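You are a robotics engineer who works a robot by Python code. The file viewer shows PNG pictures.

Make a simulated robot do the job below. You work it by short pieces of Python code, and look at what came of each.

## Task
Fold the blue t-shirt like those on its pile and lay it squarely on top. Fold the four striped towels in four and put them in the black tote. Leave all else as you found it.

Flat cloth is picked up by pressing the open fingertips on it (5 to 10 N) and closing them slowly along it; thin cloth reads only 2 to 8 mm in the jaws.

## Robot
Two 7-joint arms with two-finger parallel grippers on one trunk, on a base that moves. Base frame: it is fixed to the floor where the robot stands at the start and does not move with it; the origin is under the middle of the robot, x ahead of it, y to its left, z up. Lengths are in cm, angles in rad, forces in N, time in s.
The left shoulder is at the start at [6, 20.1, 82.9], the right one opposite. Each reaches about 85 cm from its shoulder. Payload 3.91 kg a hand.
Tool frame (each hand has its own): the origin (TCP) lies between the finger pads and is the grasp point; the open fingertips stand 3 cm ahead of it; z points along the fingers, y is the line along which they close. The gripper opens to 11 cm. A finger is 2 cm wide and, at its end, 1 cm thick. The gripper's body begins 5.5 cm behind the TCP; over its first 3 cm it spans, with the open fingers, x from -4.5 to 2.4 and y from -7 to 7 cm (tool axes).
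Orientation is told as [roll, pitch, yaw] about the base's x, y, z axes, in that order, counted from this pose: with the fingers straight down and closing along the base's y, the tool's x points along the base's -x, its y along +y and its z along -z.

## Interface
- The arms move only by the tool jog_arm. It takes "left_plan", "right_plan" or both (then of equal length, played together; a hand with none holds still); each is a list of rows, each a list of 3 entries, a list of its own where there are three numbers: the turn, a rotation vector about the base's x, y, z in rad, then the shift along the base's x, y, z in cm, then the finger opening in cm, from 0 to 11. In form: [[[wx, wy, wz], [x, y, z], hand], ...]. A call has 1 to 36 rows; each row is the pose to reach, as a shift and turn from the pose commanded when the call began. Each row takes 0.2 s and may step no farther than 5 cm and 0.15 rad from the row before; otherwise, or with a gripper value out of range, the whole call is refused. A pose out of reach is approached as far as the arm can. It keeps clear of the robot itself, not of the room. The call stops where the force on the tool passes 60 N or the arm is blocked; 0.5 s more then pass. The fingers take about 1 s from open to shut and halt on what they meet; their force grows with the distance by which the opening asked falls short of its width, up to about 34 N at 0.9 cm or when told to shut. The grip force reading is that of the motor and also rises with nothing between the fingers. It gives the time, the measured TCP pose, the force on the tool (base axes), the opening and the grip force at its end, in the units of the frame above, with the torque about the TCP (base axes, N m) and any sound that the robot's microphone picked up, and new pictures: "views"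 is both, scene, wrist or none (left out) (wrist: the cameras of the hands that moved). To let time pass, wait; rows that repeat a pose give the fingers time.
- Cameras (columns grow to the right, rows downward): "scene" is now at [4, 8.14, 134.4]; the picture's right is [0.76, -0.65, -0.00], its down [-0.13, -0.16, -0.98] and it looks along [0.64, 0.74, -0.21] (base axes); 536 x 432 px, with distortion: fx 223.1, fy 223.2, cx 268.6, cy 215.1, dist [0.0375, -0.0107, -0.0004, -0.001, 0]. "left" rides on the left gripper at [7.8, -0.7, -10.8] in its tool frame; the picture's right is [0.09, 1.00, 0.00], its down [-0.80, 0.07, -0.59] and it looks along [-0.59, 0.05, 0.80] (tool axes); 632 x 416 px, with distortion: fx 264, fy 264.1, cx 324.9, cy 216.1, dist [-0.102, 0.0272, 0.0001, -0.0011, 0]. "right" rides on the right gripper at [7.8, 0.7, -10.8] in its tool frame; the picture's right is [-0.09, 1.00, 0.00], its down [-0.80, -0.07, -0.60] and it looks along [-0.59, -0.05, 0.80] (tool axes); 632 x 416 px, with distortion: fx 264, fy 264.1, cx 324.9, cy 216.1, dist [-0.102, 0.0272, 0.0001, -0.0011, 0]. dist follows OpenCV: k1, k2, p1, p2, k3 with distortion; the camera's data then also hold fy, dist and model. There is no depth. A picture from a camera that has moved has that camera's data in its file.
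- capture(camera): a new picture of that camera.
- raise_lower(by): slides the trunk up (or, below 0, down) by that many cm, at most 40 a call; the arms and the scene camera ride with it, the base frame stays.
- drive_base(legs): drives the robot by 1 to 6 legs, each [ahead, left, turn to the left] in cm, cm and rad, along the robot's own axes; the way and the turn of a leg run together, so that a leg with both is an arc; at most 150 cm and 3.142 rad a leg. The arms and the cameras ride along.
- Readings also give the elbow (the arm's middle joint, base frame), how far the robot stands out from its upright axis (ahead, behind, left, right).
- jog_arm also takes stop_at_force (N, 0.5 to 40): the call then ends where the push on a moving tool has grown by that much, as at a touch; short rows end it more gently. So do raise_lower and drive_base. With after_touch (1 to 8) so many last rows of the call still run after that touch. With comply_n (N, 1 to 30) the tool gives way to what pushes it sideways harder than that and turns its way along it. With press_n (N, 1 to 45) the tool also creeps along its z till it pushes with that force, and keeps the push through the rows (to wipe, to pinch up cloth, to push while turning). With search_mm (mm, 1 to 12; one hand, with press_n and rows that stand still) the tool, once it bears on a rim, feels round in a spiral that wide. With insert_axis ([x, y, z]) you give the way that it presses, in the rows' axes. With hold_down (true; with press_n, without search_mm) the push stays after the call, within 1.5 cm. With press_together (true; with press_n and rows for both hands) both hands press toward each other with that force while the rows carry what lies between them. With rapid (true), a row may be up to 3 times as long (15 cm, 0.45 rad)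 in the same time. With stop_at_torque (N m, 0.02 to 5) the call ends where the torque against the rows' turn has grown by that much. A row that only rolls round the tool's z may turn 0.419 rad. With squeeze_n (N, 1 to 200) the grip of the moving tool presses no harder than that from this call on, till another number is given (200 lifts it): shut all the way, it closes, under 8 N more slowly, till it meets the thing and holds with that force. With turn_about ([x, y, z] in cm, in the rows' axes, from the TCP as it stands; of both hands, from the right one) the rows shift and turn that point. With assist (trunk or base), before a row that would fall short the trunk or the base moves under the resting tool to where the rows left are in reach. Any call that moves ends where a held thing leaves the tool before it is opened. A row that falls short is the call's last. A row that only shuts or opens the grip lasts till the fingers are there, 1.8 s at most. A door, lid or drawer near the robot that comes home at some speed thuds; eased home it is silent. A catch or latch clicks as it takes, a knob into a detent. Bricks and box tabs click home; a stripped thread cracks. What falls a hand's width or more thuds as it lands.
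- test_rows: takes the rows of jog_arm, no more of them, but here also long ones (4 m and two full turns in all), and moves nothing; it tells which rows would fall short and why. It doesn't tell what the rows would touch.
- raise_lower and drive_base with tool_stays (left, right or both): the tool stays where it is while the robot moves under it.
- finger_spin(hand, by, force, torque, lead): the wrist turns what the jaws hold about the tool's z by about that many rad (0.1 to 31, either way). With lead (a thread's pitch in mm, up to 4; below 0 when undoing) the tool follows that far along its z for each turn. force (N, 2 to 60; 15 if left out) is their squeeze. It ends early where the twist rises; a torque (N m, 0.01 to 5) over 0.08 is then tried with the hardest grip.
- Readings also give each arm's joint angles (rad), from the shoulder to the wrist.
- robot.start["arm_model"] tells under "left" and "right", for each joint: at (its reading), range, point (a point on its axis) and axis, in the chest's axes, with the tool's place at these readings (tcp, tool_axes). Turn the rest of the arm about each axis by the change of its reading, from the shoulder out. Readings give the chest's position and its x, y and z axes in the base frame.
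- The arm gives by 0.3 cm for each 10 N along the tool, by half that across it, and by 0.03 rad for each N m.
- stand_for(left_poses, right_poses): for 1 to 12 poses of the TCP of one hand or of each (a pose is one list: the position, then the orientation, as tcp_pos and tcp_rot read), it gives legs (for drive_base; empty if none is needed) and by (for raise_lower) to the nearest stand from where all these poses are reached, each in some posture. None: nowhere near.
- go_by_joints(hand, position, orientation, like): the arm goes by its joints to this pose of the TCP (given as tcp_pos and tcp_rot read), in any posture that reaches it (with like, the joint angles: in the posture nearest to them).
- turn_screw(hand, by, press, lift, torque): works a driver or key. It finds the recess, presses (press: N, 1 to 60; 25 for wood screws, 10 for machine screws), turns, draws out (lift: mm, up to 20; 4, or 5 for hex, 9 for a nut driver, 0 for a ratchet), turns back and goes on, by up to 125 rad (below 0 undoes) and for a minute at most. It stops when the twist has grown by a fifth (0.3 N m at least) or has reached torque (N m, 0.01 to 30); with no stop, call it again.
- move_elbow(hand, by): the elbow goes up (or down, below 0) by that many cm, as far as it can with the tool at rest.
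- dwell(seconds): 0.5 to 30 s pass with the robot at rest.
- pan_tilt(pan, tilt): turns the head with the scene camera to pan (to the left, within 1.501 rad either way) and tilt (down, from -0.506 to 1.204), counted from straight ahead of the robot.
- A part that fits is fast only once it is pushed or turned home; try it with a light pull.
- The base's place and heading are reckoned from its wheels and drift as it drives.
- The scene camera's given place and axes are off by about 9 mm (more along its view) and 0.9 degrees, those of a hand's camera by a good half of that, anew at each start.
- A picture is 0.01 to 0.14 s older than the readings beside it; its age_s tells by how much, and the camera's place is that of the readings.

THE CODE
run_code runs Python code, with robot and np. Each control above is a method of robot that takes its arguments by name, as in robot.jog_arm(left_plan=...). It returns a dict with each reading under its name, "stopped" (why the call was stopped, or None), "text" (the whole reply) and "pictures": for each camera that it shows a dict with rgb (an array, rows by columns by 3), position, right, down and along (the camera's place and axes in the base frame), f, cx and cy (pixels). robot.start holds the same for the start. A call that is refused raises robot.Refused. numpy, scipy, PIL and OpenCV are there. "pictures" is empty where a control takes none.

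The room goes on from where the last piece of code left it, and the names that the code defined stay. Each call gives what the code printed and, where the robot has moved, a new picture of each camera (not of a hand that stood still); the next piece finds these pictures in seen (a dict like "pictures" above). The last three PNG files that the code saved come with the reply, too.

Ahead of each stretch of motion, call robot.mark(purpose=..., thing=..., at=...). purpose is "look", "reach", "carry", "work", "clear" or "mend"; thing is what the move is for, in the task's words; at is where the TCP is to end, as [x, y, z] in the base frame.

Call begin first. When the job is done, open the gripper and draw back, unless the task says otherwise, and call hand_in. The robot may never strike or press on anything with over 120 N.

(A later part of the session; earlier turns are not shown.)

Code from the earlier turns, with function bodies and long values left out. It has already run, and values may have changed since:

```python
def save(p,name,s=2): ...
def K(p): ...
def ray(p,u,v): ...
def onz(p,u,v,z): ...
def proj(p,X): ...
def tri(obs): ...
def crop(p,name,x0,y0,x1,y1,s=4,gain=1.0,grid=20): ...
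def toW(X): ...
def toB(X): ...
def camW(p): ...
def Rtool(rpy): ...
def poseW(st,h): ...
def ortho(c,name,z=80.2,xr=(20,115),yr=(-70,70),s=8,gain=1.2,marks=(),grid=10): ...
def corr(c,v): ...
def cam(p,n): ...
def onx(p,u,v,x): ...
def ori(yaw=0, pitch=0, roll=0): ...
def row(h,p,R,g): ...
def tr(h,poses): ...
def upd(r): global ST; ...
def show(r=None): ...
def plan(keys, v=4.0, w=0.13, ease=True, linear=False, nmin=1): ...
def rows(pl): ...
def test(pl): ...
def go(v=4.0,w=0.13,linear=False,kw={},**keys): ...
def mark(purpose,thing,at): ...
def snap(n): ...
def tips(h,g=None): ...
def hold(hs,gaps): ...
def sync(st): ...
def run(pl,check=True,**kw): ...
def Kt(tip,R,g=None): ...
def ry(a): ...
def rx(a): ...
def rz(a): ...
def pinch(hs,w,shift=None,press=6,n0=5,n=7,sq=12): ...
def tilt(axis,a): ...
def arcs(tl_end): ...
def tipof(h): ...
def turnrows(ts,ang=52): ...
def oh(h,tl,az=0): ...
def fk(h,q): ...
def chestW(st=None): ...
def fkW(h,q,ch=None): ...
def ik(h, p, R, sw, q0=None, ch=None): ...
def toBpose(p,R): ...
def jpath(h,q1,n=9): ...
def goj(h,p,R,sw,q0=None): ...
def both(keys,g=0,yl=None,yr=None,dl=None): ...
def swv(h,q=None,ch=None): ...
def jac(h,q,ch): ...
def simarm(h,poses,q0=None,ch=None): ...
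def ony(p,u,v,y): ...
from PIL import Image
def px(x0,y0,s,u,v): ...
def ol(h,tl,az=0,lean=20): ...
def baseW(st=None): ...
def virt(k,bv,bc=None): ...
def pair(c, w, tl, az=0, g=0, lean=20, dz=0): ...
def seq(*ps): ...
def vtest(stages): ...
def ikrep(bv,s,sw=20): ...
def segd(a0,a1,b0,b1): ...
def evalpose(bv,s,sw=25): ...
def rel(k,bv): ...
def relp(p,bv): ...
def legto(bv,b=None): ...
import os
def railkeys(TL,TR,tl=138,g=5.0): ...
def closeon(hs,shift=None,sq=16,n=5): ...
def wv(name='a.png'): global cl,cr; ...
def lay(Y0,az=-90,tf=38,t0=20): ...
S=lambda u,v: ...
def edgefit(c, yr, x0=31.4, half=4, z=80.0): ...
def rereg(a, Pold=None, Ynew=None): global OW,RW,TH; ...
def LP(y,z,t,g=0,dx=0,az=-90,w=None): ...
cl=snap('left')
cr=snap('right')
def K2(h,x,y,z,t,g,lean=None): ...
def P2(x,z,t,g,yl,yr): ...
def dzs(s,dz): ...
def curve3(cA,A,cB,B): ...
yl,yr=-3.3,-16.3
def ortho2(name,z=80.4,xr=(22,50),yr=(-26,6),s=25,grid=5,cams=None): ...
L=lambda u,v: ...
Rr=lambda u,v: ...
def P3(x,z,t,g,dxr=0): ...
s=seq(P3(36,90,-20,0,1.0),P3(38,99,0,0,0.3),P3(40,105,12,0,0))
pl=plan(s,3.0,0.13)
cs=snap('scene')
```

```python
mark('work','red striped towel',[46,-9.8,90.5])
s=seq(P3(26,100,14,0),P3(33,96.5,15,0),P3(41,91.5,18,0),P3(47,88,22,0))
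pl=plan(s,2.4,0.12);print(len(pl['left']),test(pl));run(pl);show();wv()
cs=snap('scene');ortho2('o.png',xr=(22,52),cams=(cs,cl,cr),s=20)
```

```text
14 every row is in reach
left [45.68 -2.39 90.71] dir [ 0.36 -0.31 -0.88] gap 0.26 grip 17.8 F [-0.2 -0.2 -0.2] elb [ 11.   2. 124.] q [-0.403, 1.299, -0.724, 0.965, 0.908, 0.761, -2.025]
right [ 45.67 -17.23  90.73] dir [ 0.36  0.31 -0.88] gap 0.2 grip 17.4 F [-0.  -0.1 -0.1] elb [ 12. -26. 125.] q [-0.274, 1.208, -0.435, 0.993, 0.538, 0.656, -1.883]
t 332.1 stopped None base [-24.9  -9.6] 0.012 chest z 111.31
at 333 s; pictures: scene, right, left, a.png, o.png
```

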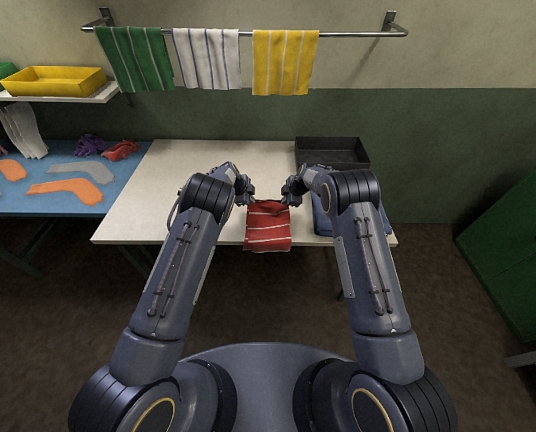

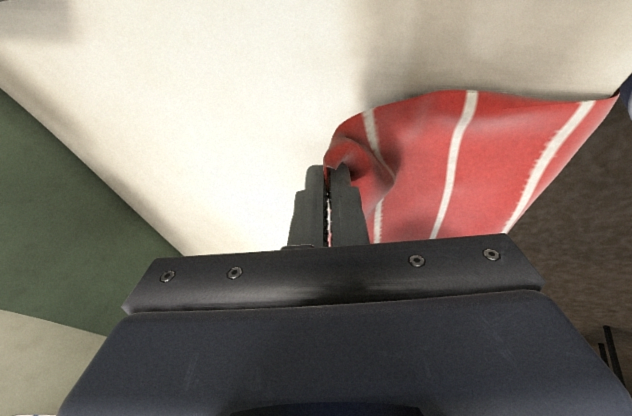

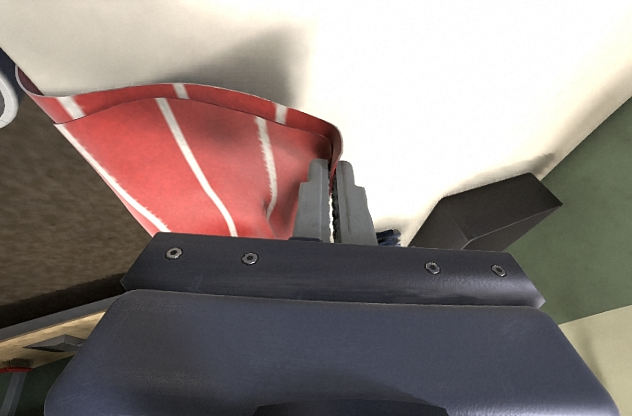

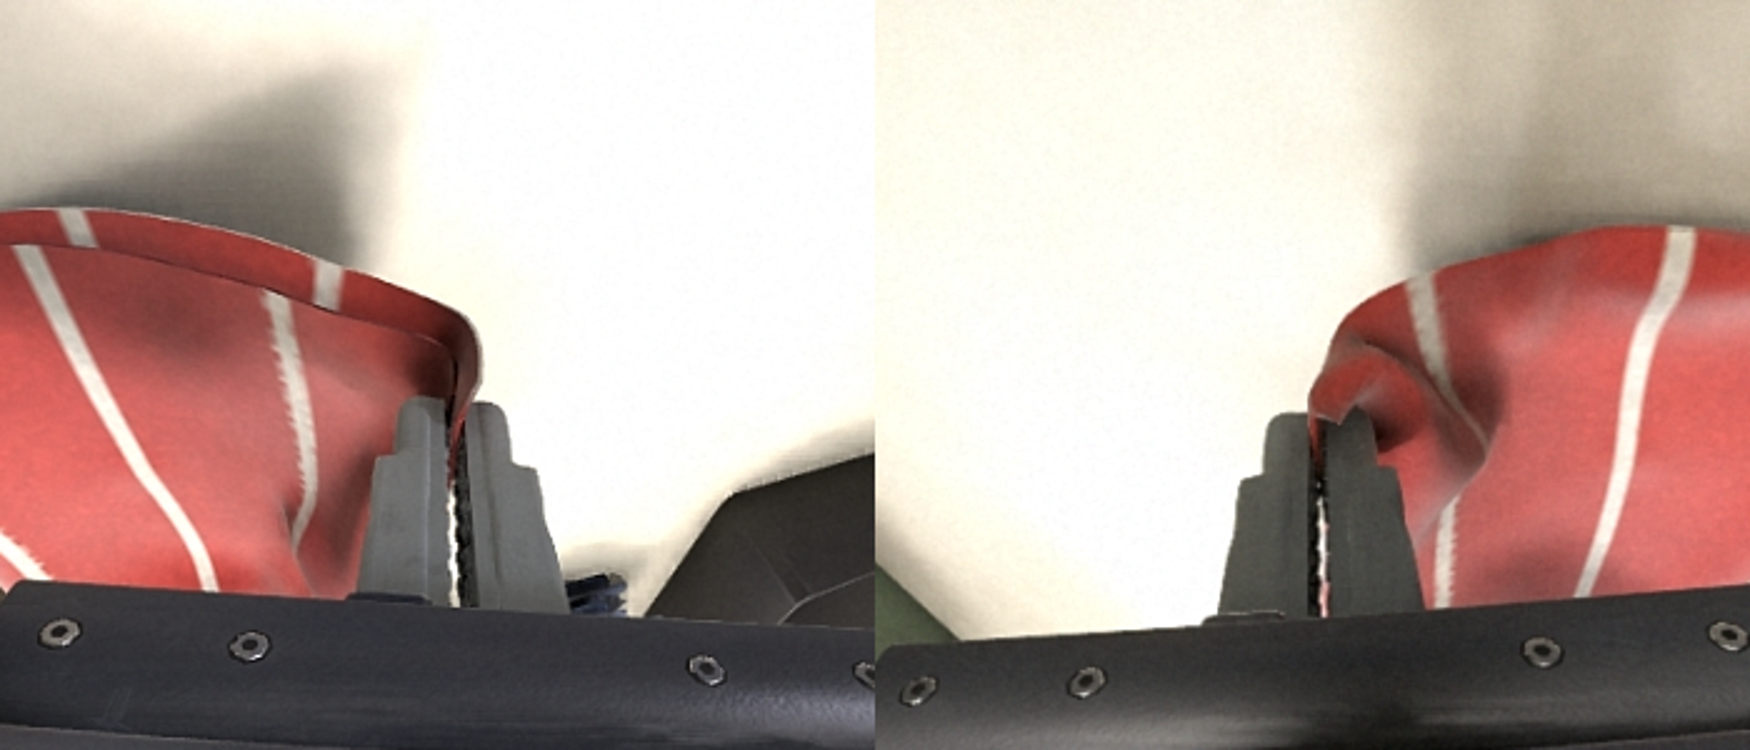

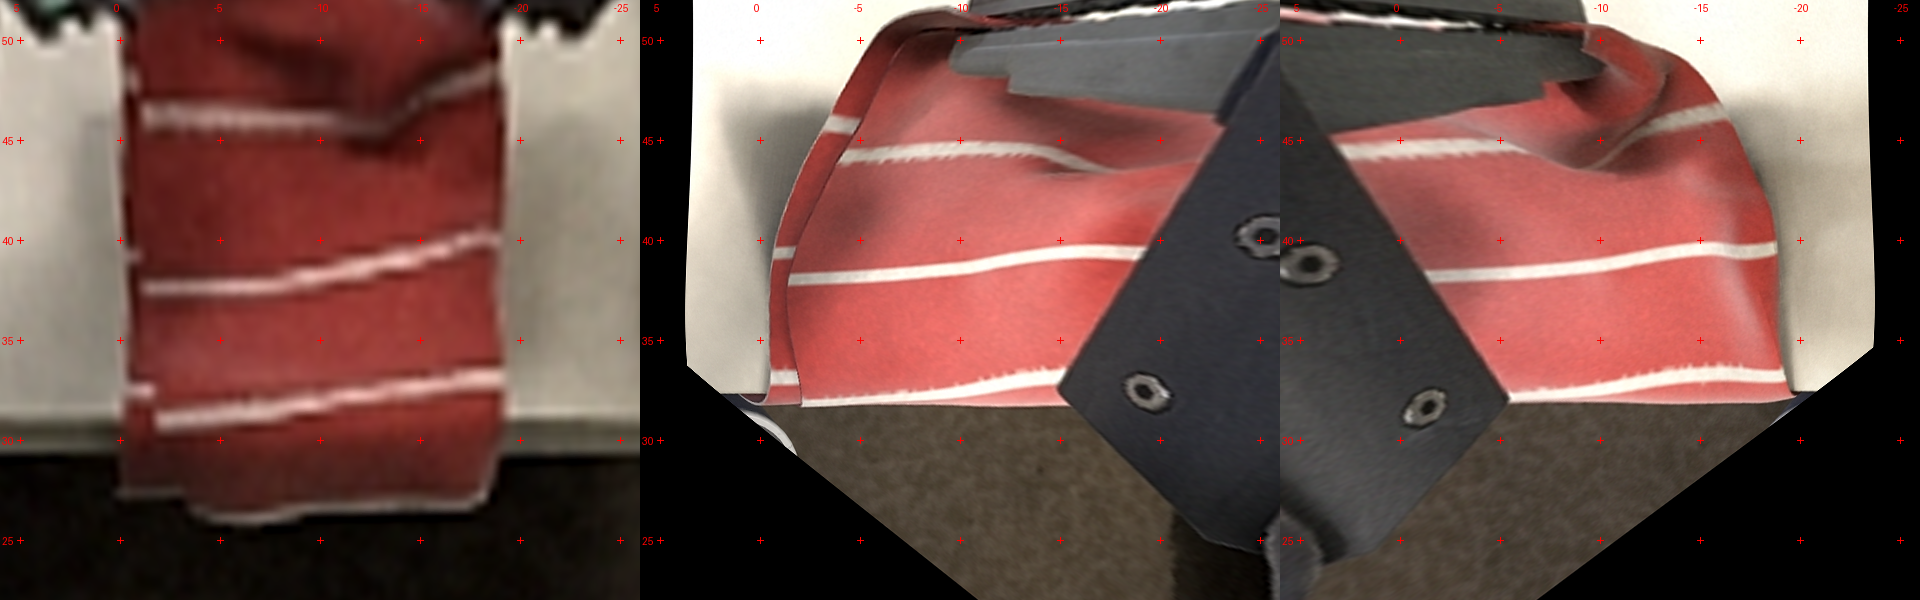

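```python
yl,yr=-3.0,-16.5
s=seq(P3(50.2,87.6,26,0,-0.3))
pl=plan(s,1.3,0.12);print(len(pl['left']),test(pl));run(pl);show();wv()
cs=snap('scene');ortho2('o.png',xr=(22,52),cams=(cs,cl,cr),s=20,z=80.2)
```

```text
4 every row is in reach
left [48.97 -2.11 90.16] dir [ 0.42 -0.31 -0.86] gap 0.26 grip 18.4 F [-0.1 -0.8 -0.1] elb [ 12.   3. 122.] q [-0.342, 1.367, -0.714, 0.813, 0.901, 0.744, -2.011]
right [ 48.67 -17.39  90.2 ] dir [ 0.42  0.31 -0.85] gap 0.2 grip 17.1 F [ 0.2  0.6 -0.1] elb [ 13. -26. 123.] q [-0.229, 1.274, -0.41, 0.867, 0.538, 0.641, -1.901]
t 334.7 stopped None base [-24.9  -9.6] 0.012 chest z 111.31
at 335 s; pictures: scene, right, left, a.png, o.png
```

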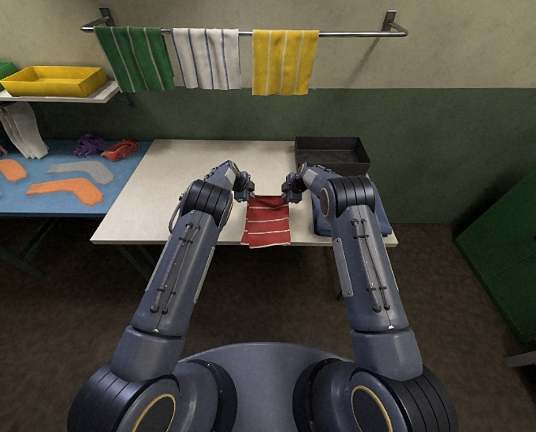

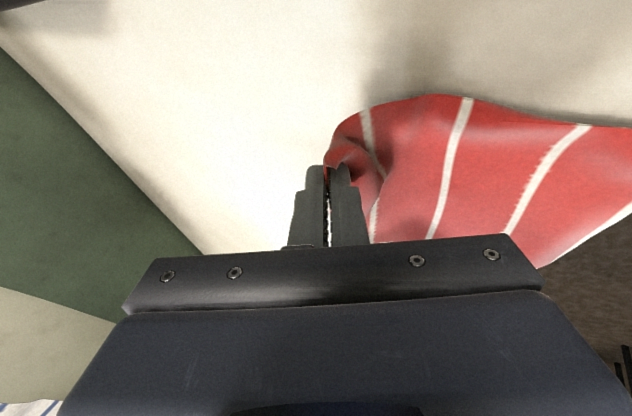

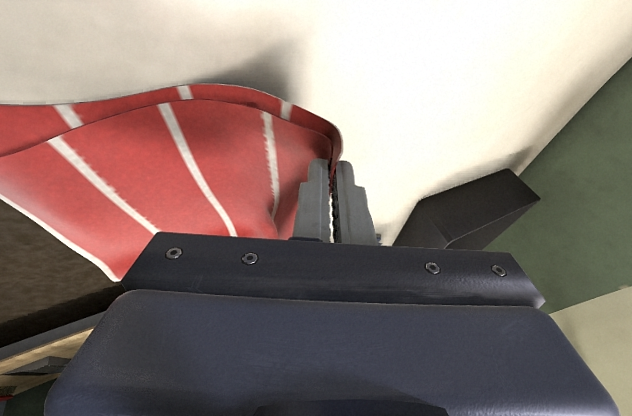

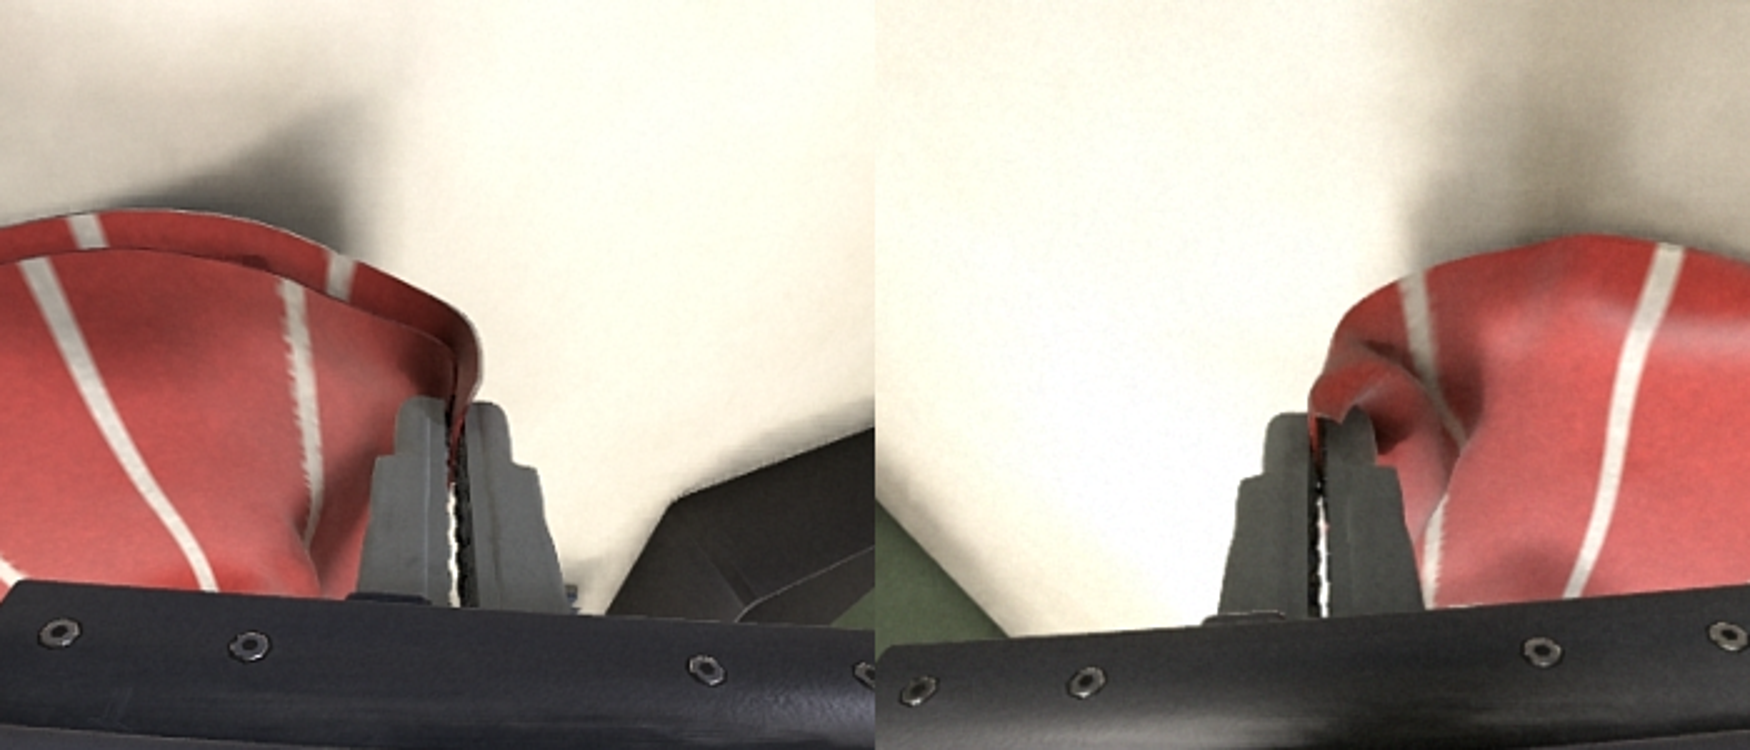

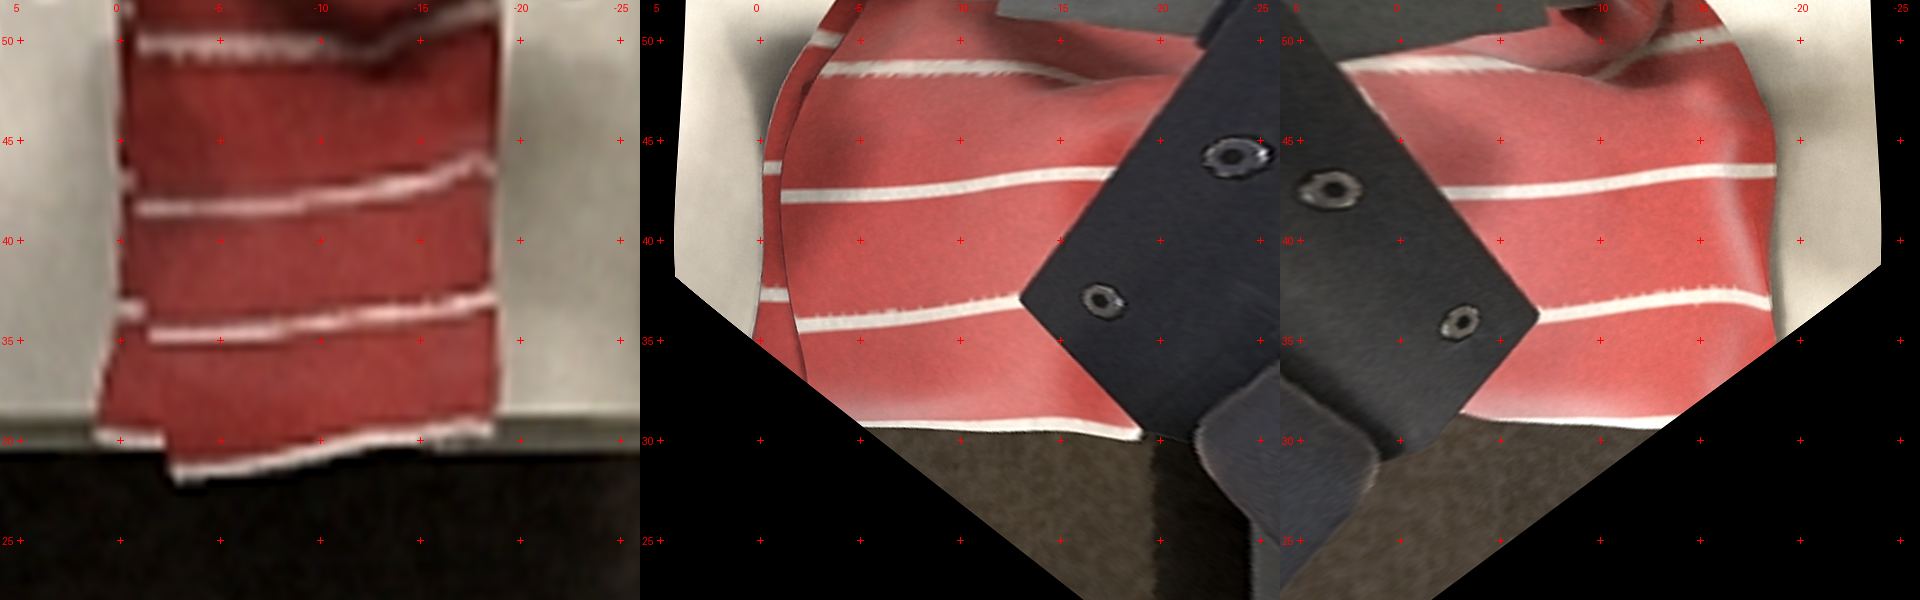

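```python
yl,yr=-3.1,-16.4
s=seq(P3(44.3,90.3,35,0),P3(37.8,88.2,50,0),P3(33.5,84.6,64,0),P3(31.4,82.4,74,0,0.2))
pl=plan(s,2.0,0.12);print(len(pl['left']),test(pl));run(pl);show();wv()
cs=snap('scene');ortho2('o.png',xr=(22,52),cams=(cs,),s=25,z=80.8)
```

```text
14 every row is in reach
left [28.62 -2.12 83.22] dir [ 0.92 -0.31 -0.26] gap 0.26 grip 17.7 F [ 0.5 -0.7  0.2] elb [  9.  29. 107.] q [0.586, 1.497, 0.525, 1.925, -0.443, -1.134, -2.463]
right [ 28.8  -17.31  83.2 ] dir [ 0.92  0.31 -0.26] gap 0.2 grip 17.4 F [0.7 0.3 0.5] elb [ 11. -45. 111.] q [0.45, 1.408, 0.365, 1.932, -0.407, -1.208, -2.269]
t 338.2 stopped None base [-24.9  -9.6] 0.012 chest z 111.24
at 338 s; pictures: scene, right, left, a.png, o.png
```

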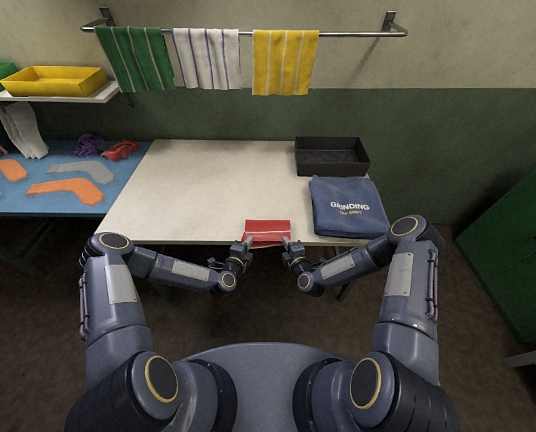

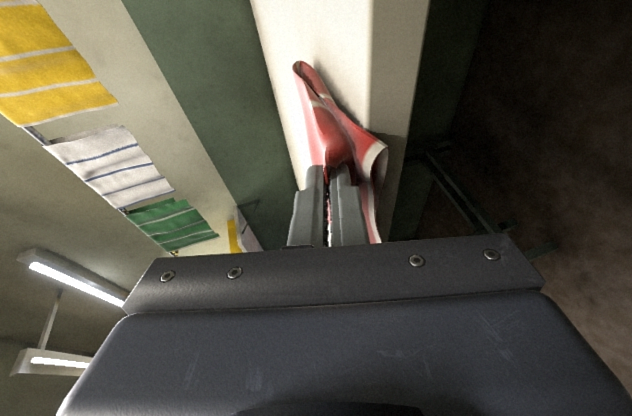

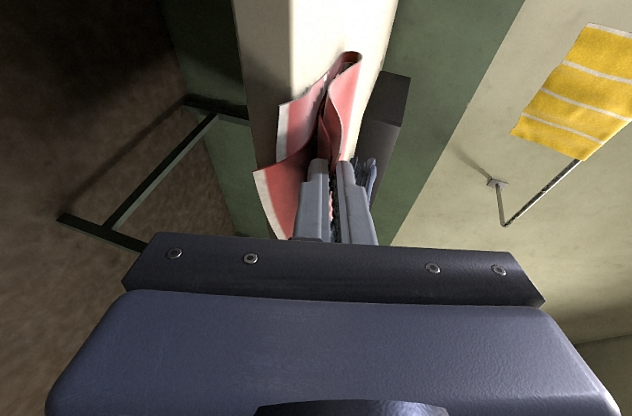

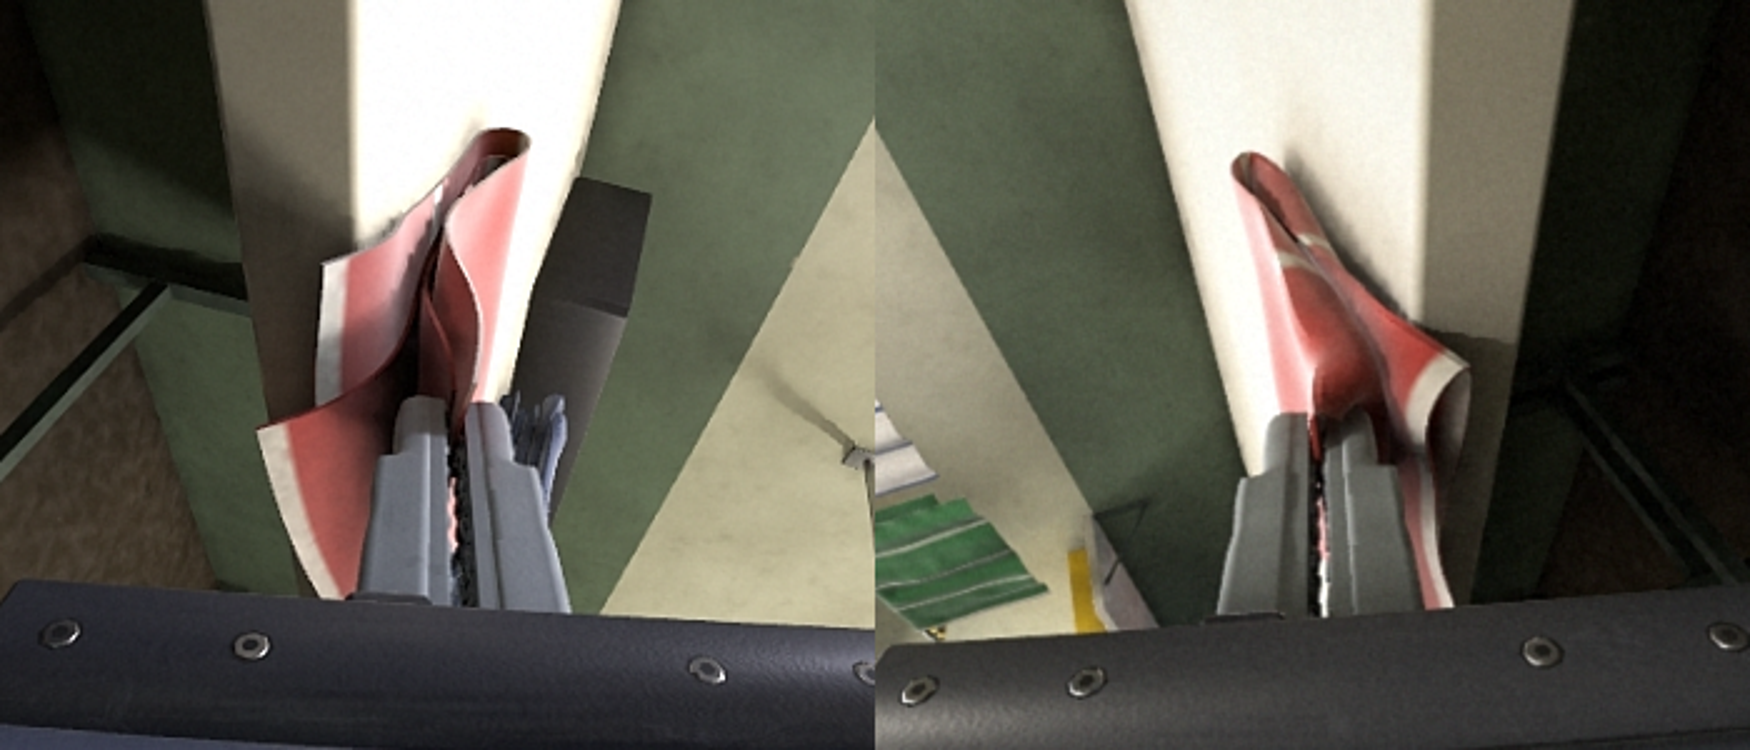

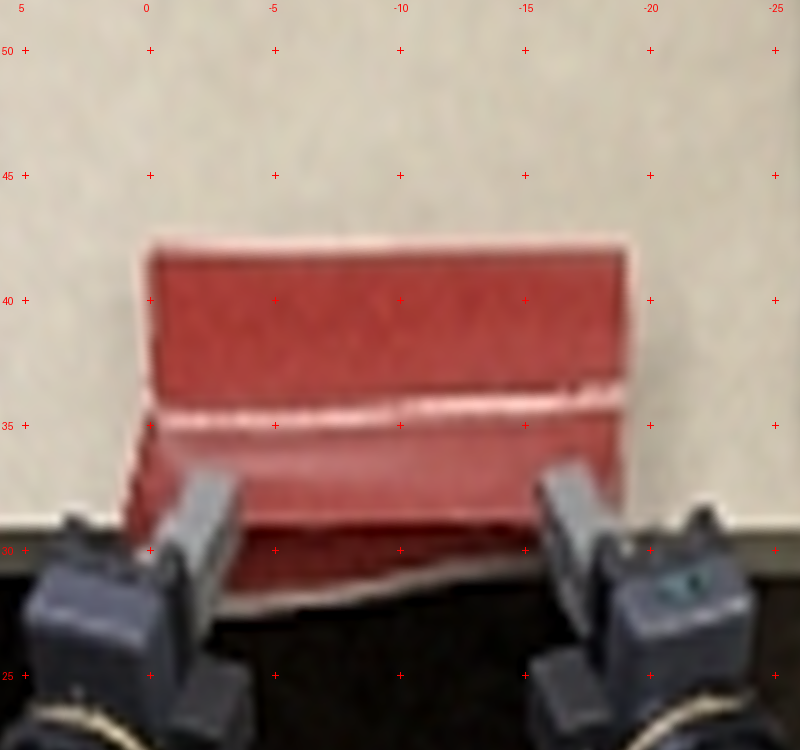

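```python
mark('reach','red striped towel',[28.5,-9.8,81])
r=run(hold(['left','right'],[1.6]),check=False,squeeze_n=200)
def P4(x,z,t,g,ln=10,dxr=0): return dict(left=K2('left',x,yl,z,t,g,ln),right=K2('right',x+dxr,yr,z,t,g,ln))
yl,yr=-3.3,-16.6
s=seq(P4(28.8,82.3,74,2.4,16),P4(26.6,81.6,75,4,14),P4(26,80.4,76,6,13))
pl=plan(s,1.6,0.12);print(len(pl['left']),test(pl));run(pl);show();wv()
cs=snap('scene');ortho2('o.png',xr=(22,52),cams=(cs,),s=25,z=80.8)
```

```text
6 every row is in reach
left [23.15 -2.63 81.2 ] dir [ 0.94 -0.23 -0.24] gap 6.03 grip 0.0 F [ 0.2 -0.3  0.2] elb [  9.  28. 103.] q [0.595, 1.632, 0.454, 2.007, -0.49, -1.403, -2.545]
right [ 23.11 -17.22  81.14] dir [ 0.94  0.23 -0.24] gap 6.0 grip 0.0 F [ 0.6 -0.4  0.5] elb [ 11. -44. 107.] q [0.468, 1.552, 0.318, 2.021, -0.426, -1.494, -2.361]
t 341.5 stopped None base [-24.9  -9.6] 0.012 chest z 111.33
at 341 s; pictures: scene, right, left, a.png, o.png
```

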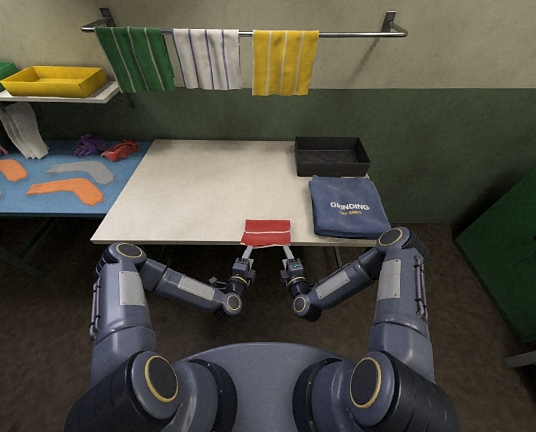

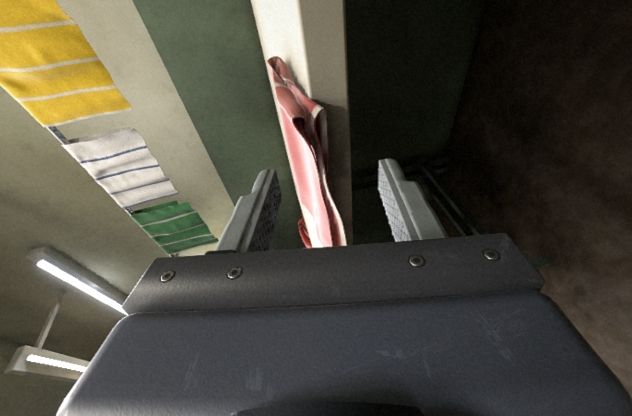

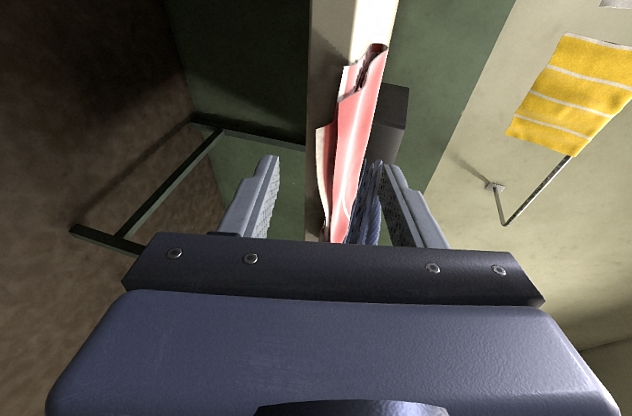

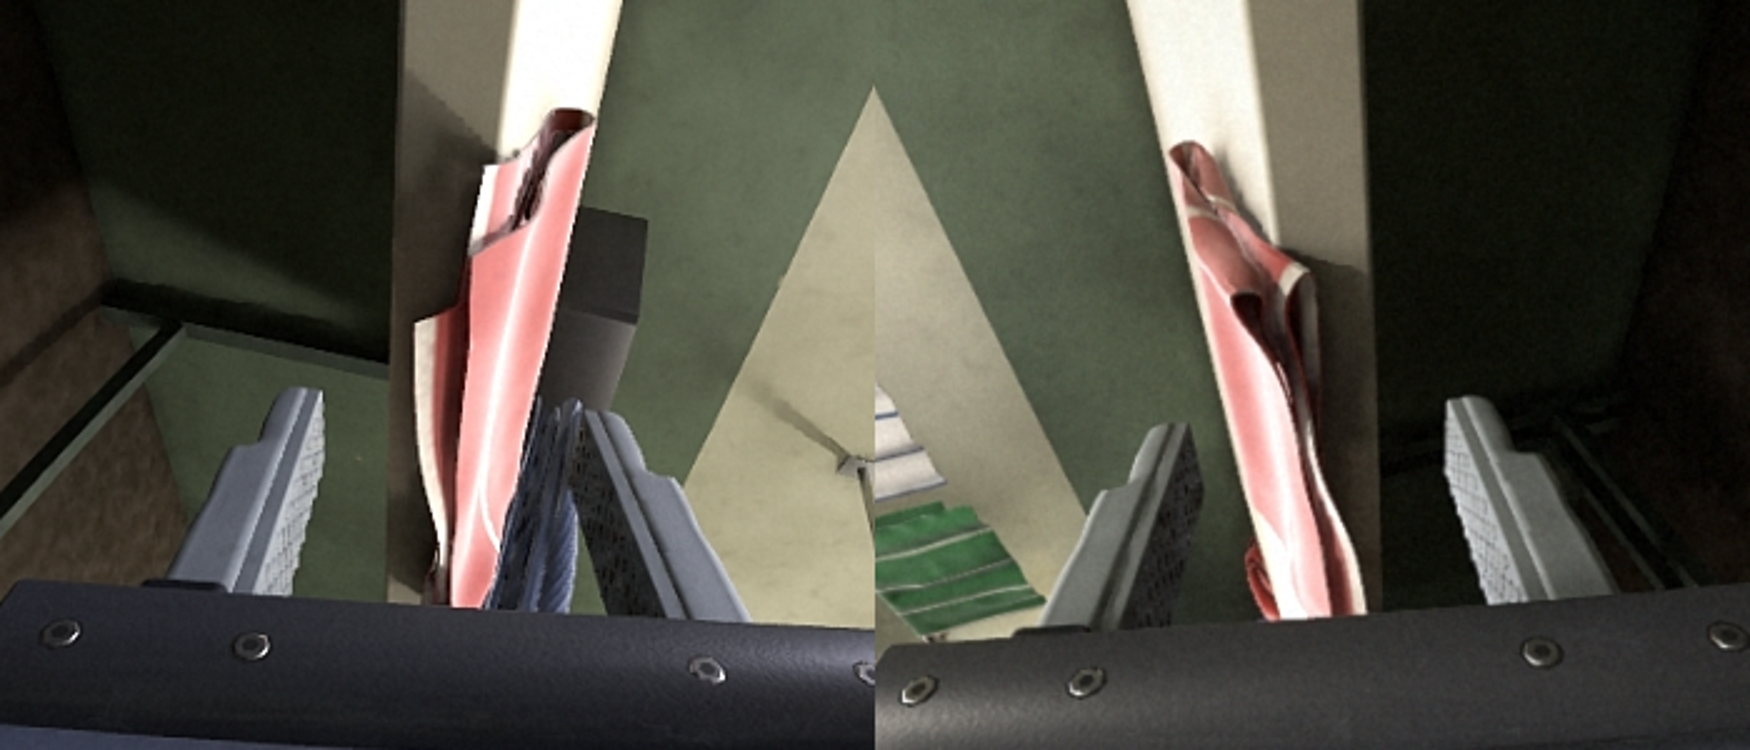

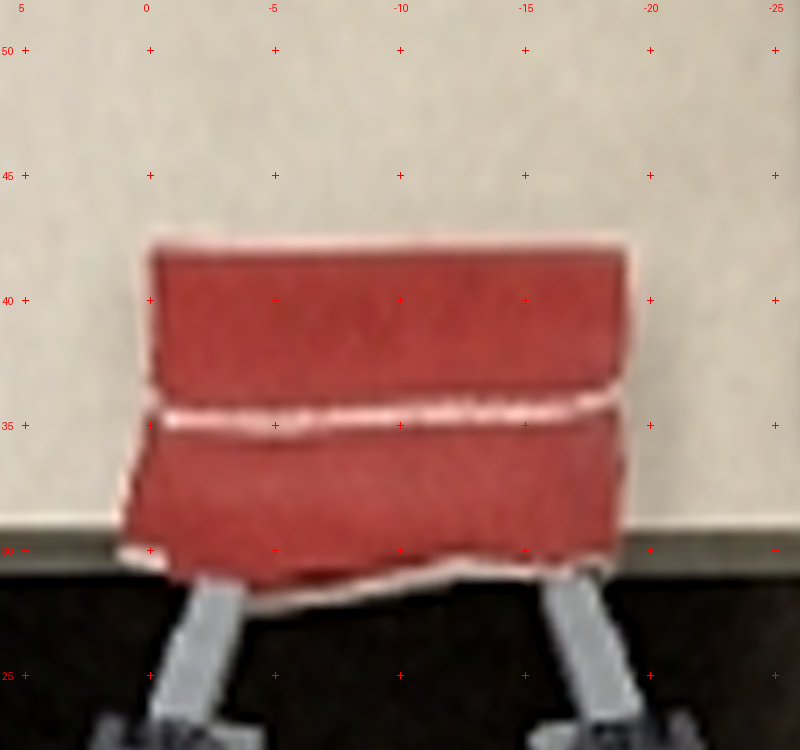

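```python
yl,yr=-3.4,-16.7
s=seq(P4(31.0,80.3,78,4.5,13))
pl=plan(s,1.8,0.12);print(len(pl['left']),test(pl));run(pl)
r=run(hold(['left','right'],[0,0]),check=False,squeeze_n=16);show();wv()
```

```text
5 every row is in reach
left [28.17 -2.75 80.96] dir [ 0.95 -0.22 -0.2 ] gap 0.43 grip 18.3 F [ 0.8 -0.5  2.2] elb [  9.  27. 103.] q [0.56, 1.627, 0.494, 1.854, -0.489, -1.299, -2.491]
right [ 28.18 -17.41  80.94] dir [ 0.95  0.23 -0.2 ] gap 0.46 grip 17.6 F [ 0.9 -0.6  1.9] elb [ 12. -44. 107.] q [0.45, 1.538, 0.344, 1.871, -0.433, -1.37, -2.311]
t 346.4 stopped None base [-24.9  -9.6] 0.012 chest z 111.37
at 346 s; pictures: scene, right, left, a.png
```

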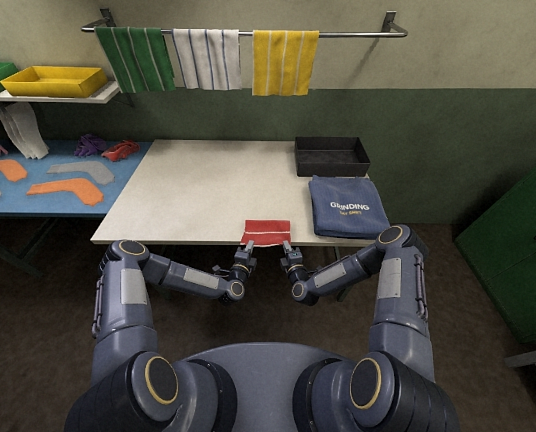

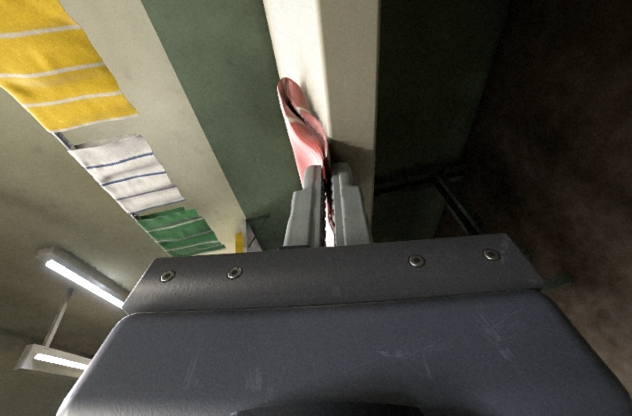

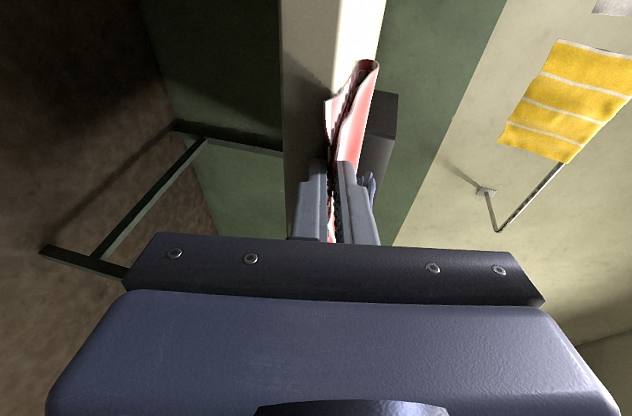

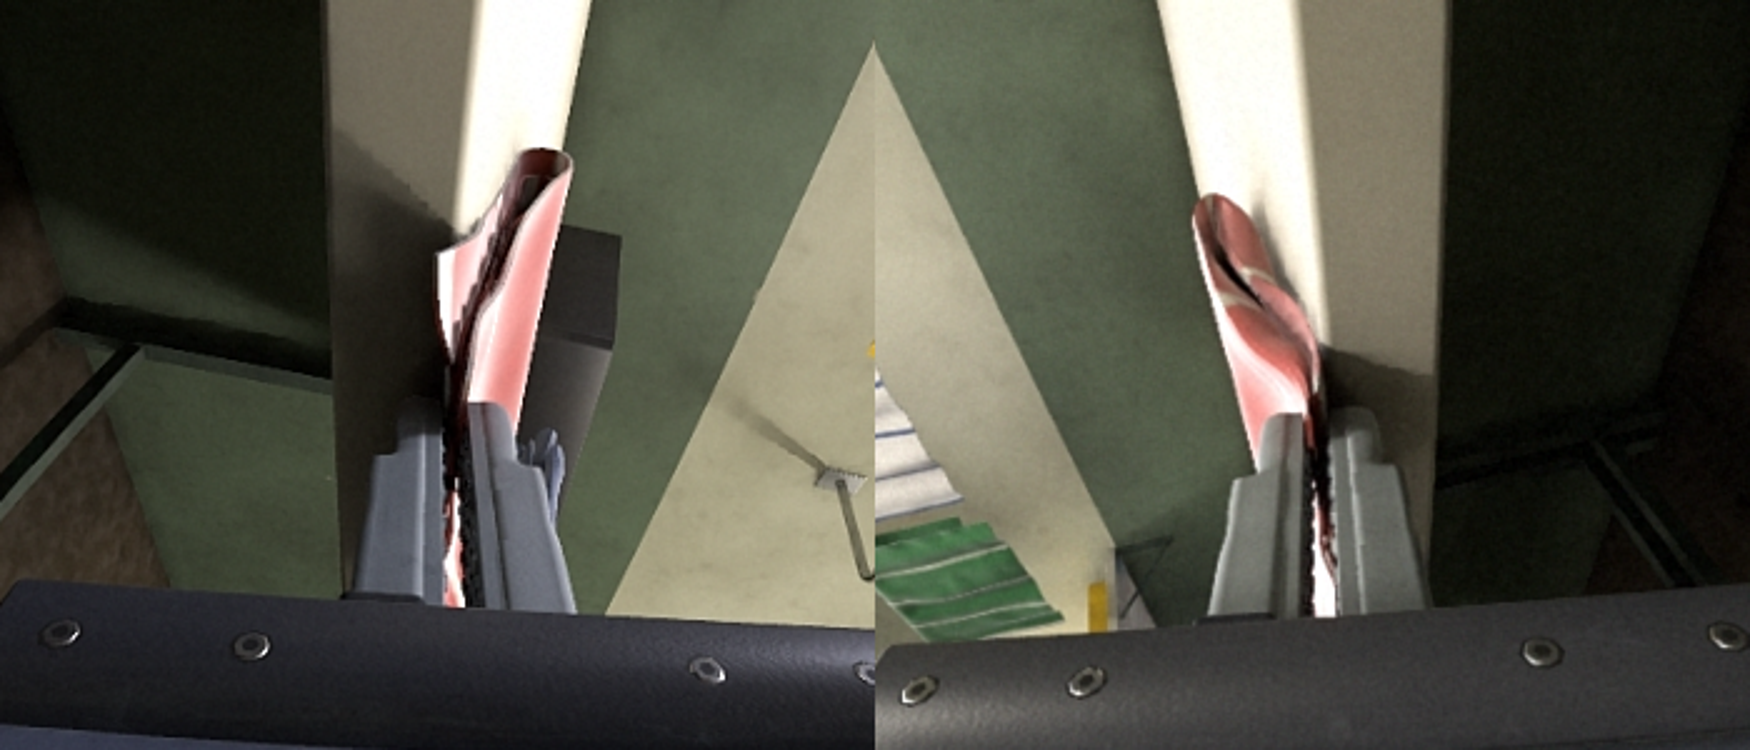

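```python
mark('carry','red striped towel',[84.5,-45.5,86.5])
WP=yl-yr;YP=(yl+yr)/2
def P5(x,y,z,t,g=0,az=0,ln=13): return pair([x,y,z],WP,t,az,g=g,lean=ln)
s=seq(P5(31.5,YP,84,68),P5(33.5,YP,92,45),P5(33,YP,101,25))
pl=plan(s,3.0,0.13);print(len(pl['left']),test(pl));run(pl)
BT=np.array([22,-21,-10.])
tk=seq(P5(80,-43,101,30),P5(94.5,-45.5,94,36),P5(93,-45.5,90.3,33),P5(89,-45.5,86.5,27),P5(85.5,-45.5,83.8,22),P5(82,-45.5,93,22,3))
print(vtest([(BT,dzs(tk,-3))]));show();wv()
```

```text
10 every row is in reach
every row is in reach
left [ 31.79  -2.65 103.54] dir [ 0.41 -0.23 -0.88] gap 0.43 grip 17.5 F [ 0.1 -0.5 -0.4] elb [ -2.   5. 140.] q [-0.745, 0.75, -0.689, 1.642, 0.511, 0.524, -1.817]
right [ 31.8  -17.34 103.63] dir [ 0.41  0.22 -0.88] gap 0.43 grip 17.7 F [0.1 0.1 0. ] elb [ -3. -18. 139.] q [-0.908, 0.874, -1.018, 1.66, 0.908, 0.654, -2.101]
t 350.8 stopped None base [-24.9  -9.6] 0.012 chest z 111.25
at 351 s; pictures: scene, right, left, a.png
```

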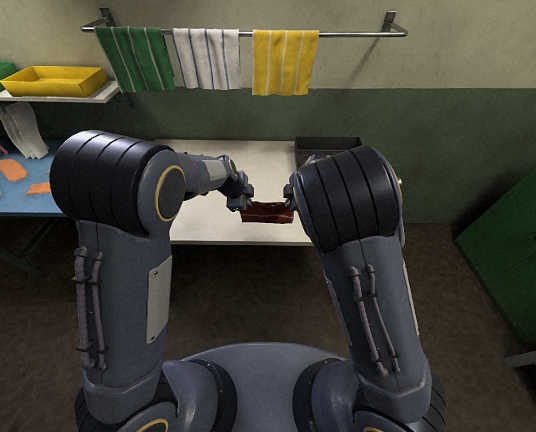

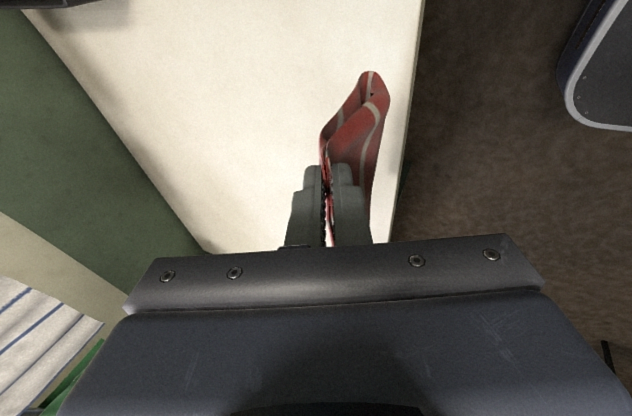

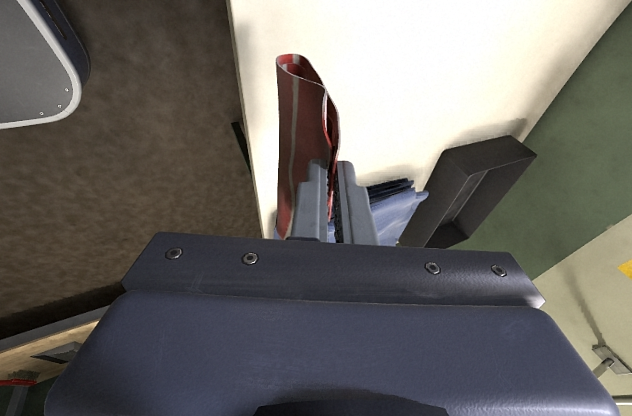

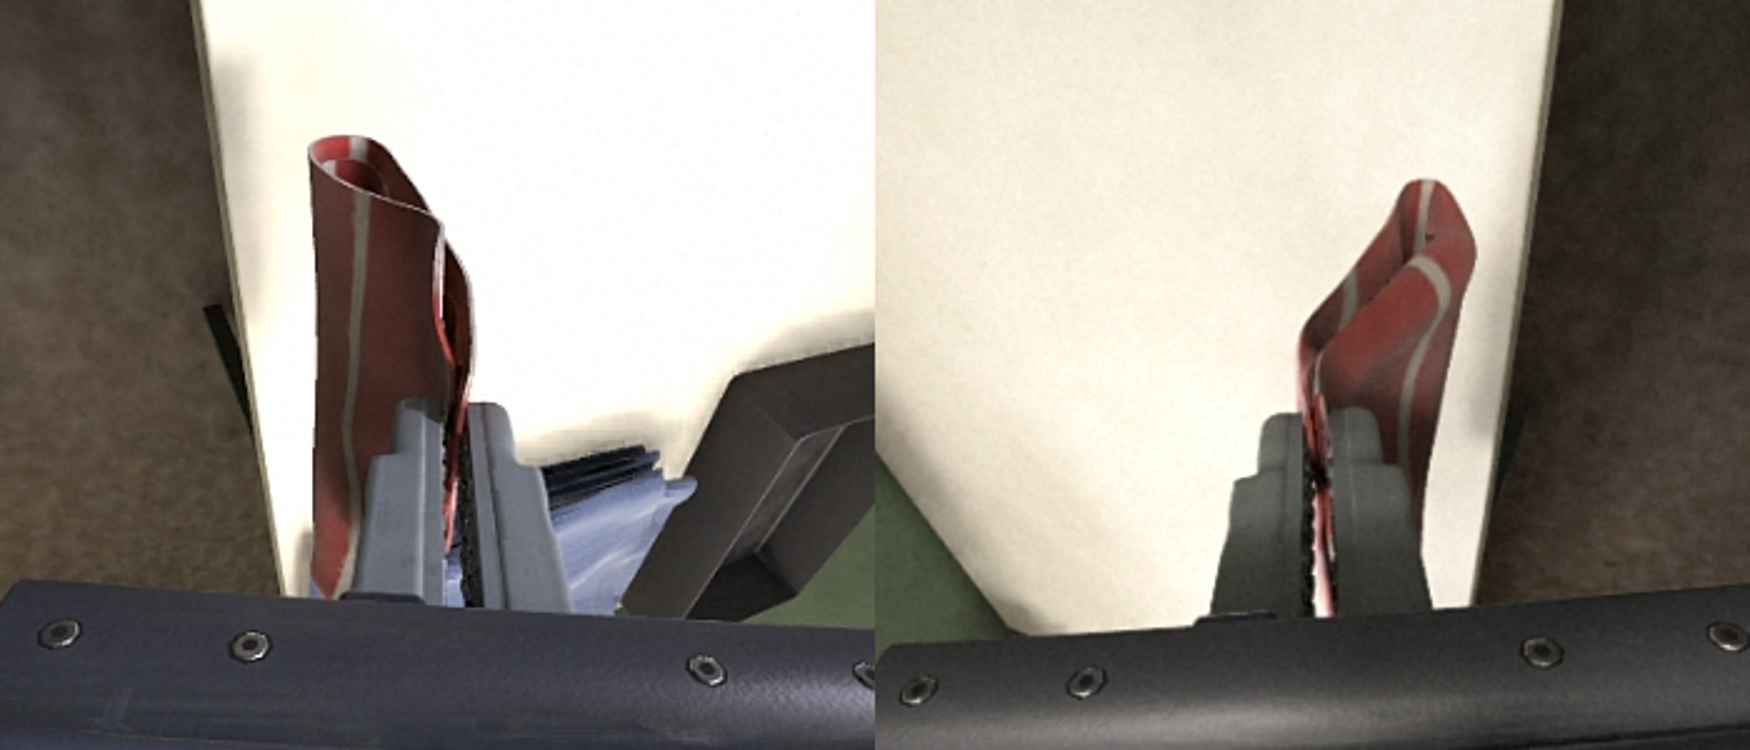

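```python
r=upd(robot.raise_lower(by=3.0))
r=upd(robot.drive_base(legs=[legto(BT)]));show()
cs=snap('scene');cl=snap('left');cr=snap('right')
ortho2('o.png',z=89.2,xr=(65,105),yr=(-66,-18),s=13,cams=(cs,cl,cr))
```

```text
left [ 79.51 -26.5  106.5 ] dir [ 0.36 -0.31 -0.88] gap 0.43 grip 17.6 F [ 0.3 -0.4 -0.2] elb [ 48. -13. 143.] q [-0.747, 0.752, -0.695, 1.644, 0.524, 0.522, -1.826]
right [ 76.49 -40.89 106.56] dir [ 0.45  0.14 -0.88] gap 0.43 grip 17.1 F [ 0.2  0.1 -0.1] elb [ 42. -34. 142.] q [-0.902, 0.874, -1.014, 1.663, 0.922, 0.654, -2.115]
t 356.8 stopped None base [ 22.4 -21.5] -0.199 chest z 114.34
at 357 s; pictures: scene, right, left, o.png
```

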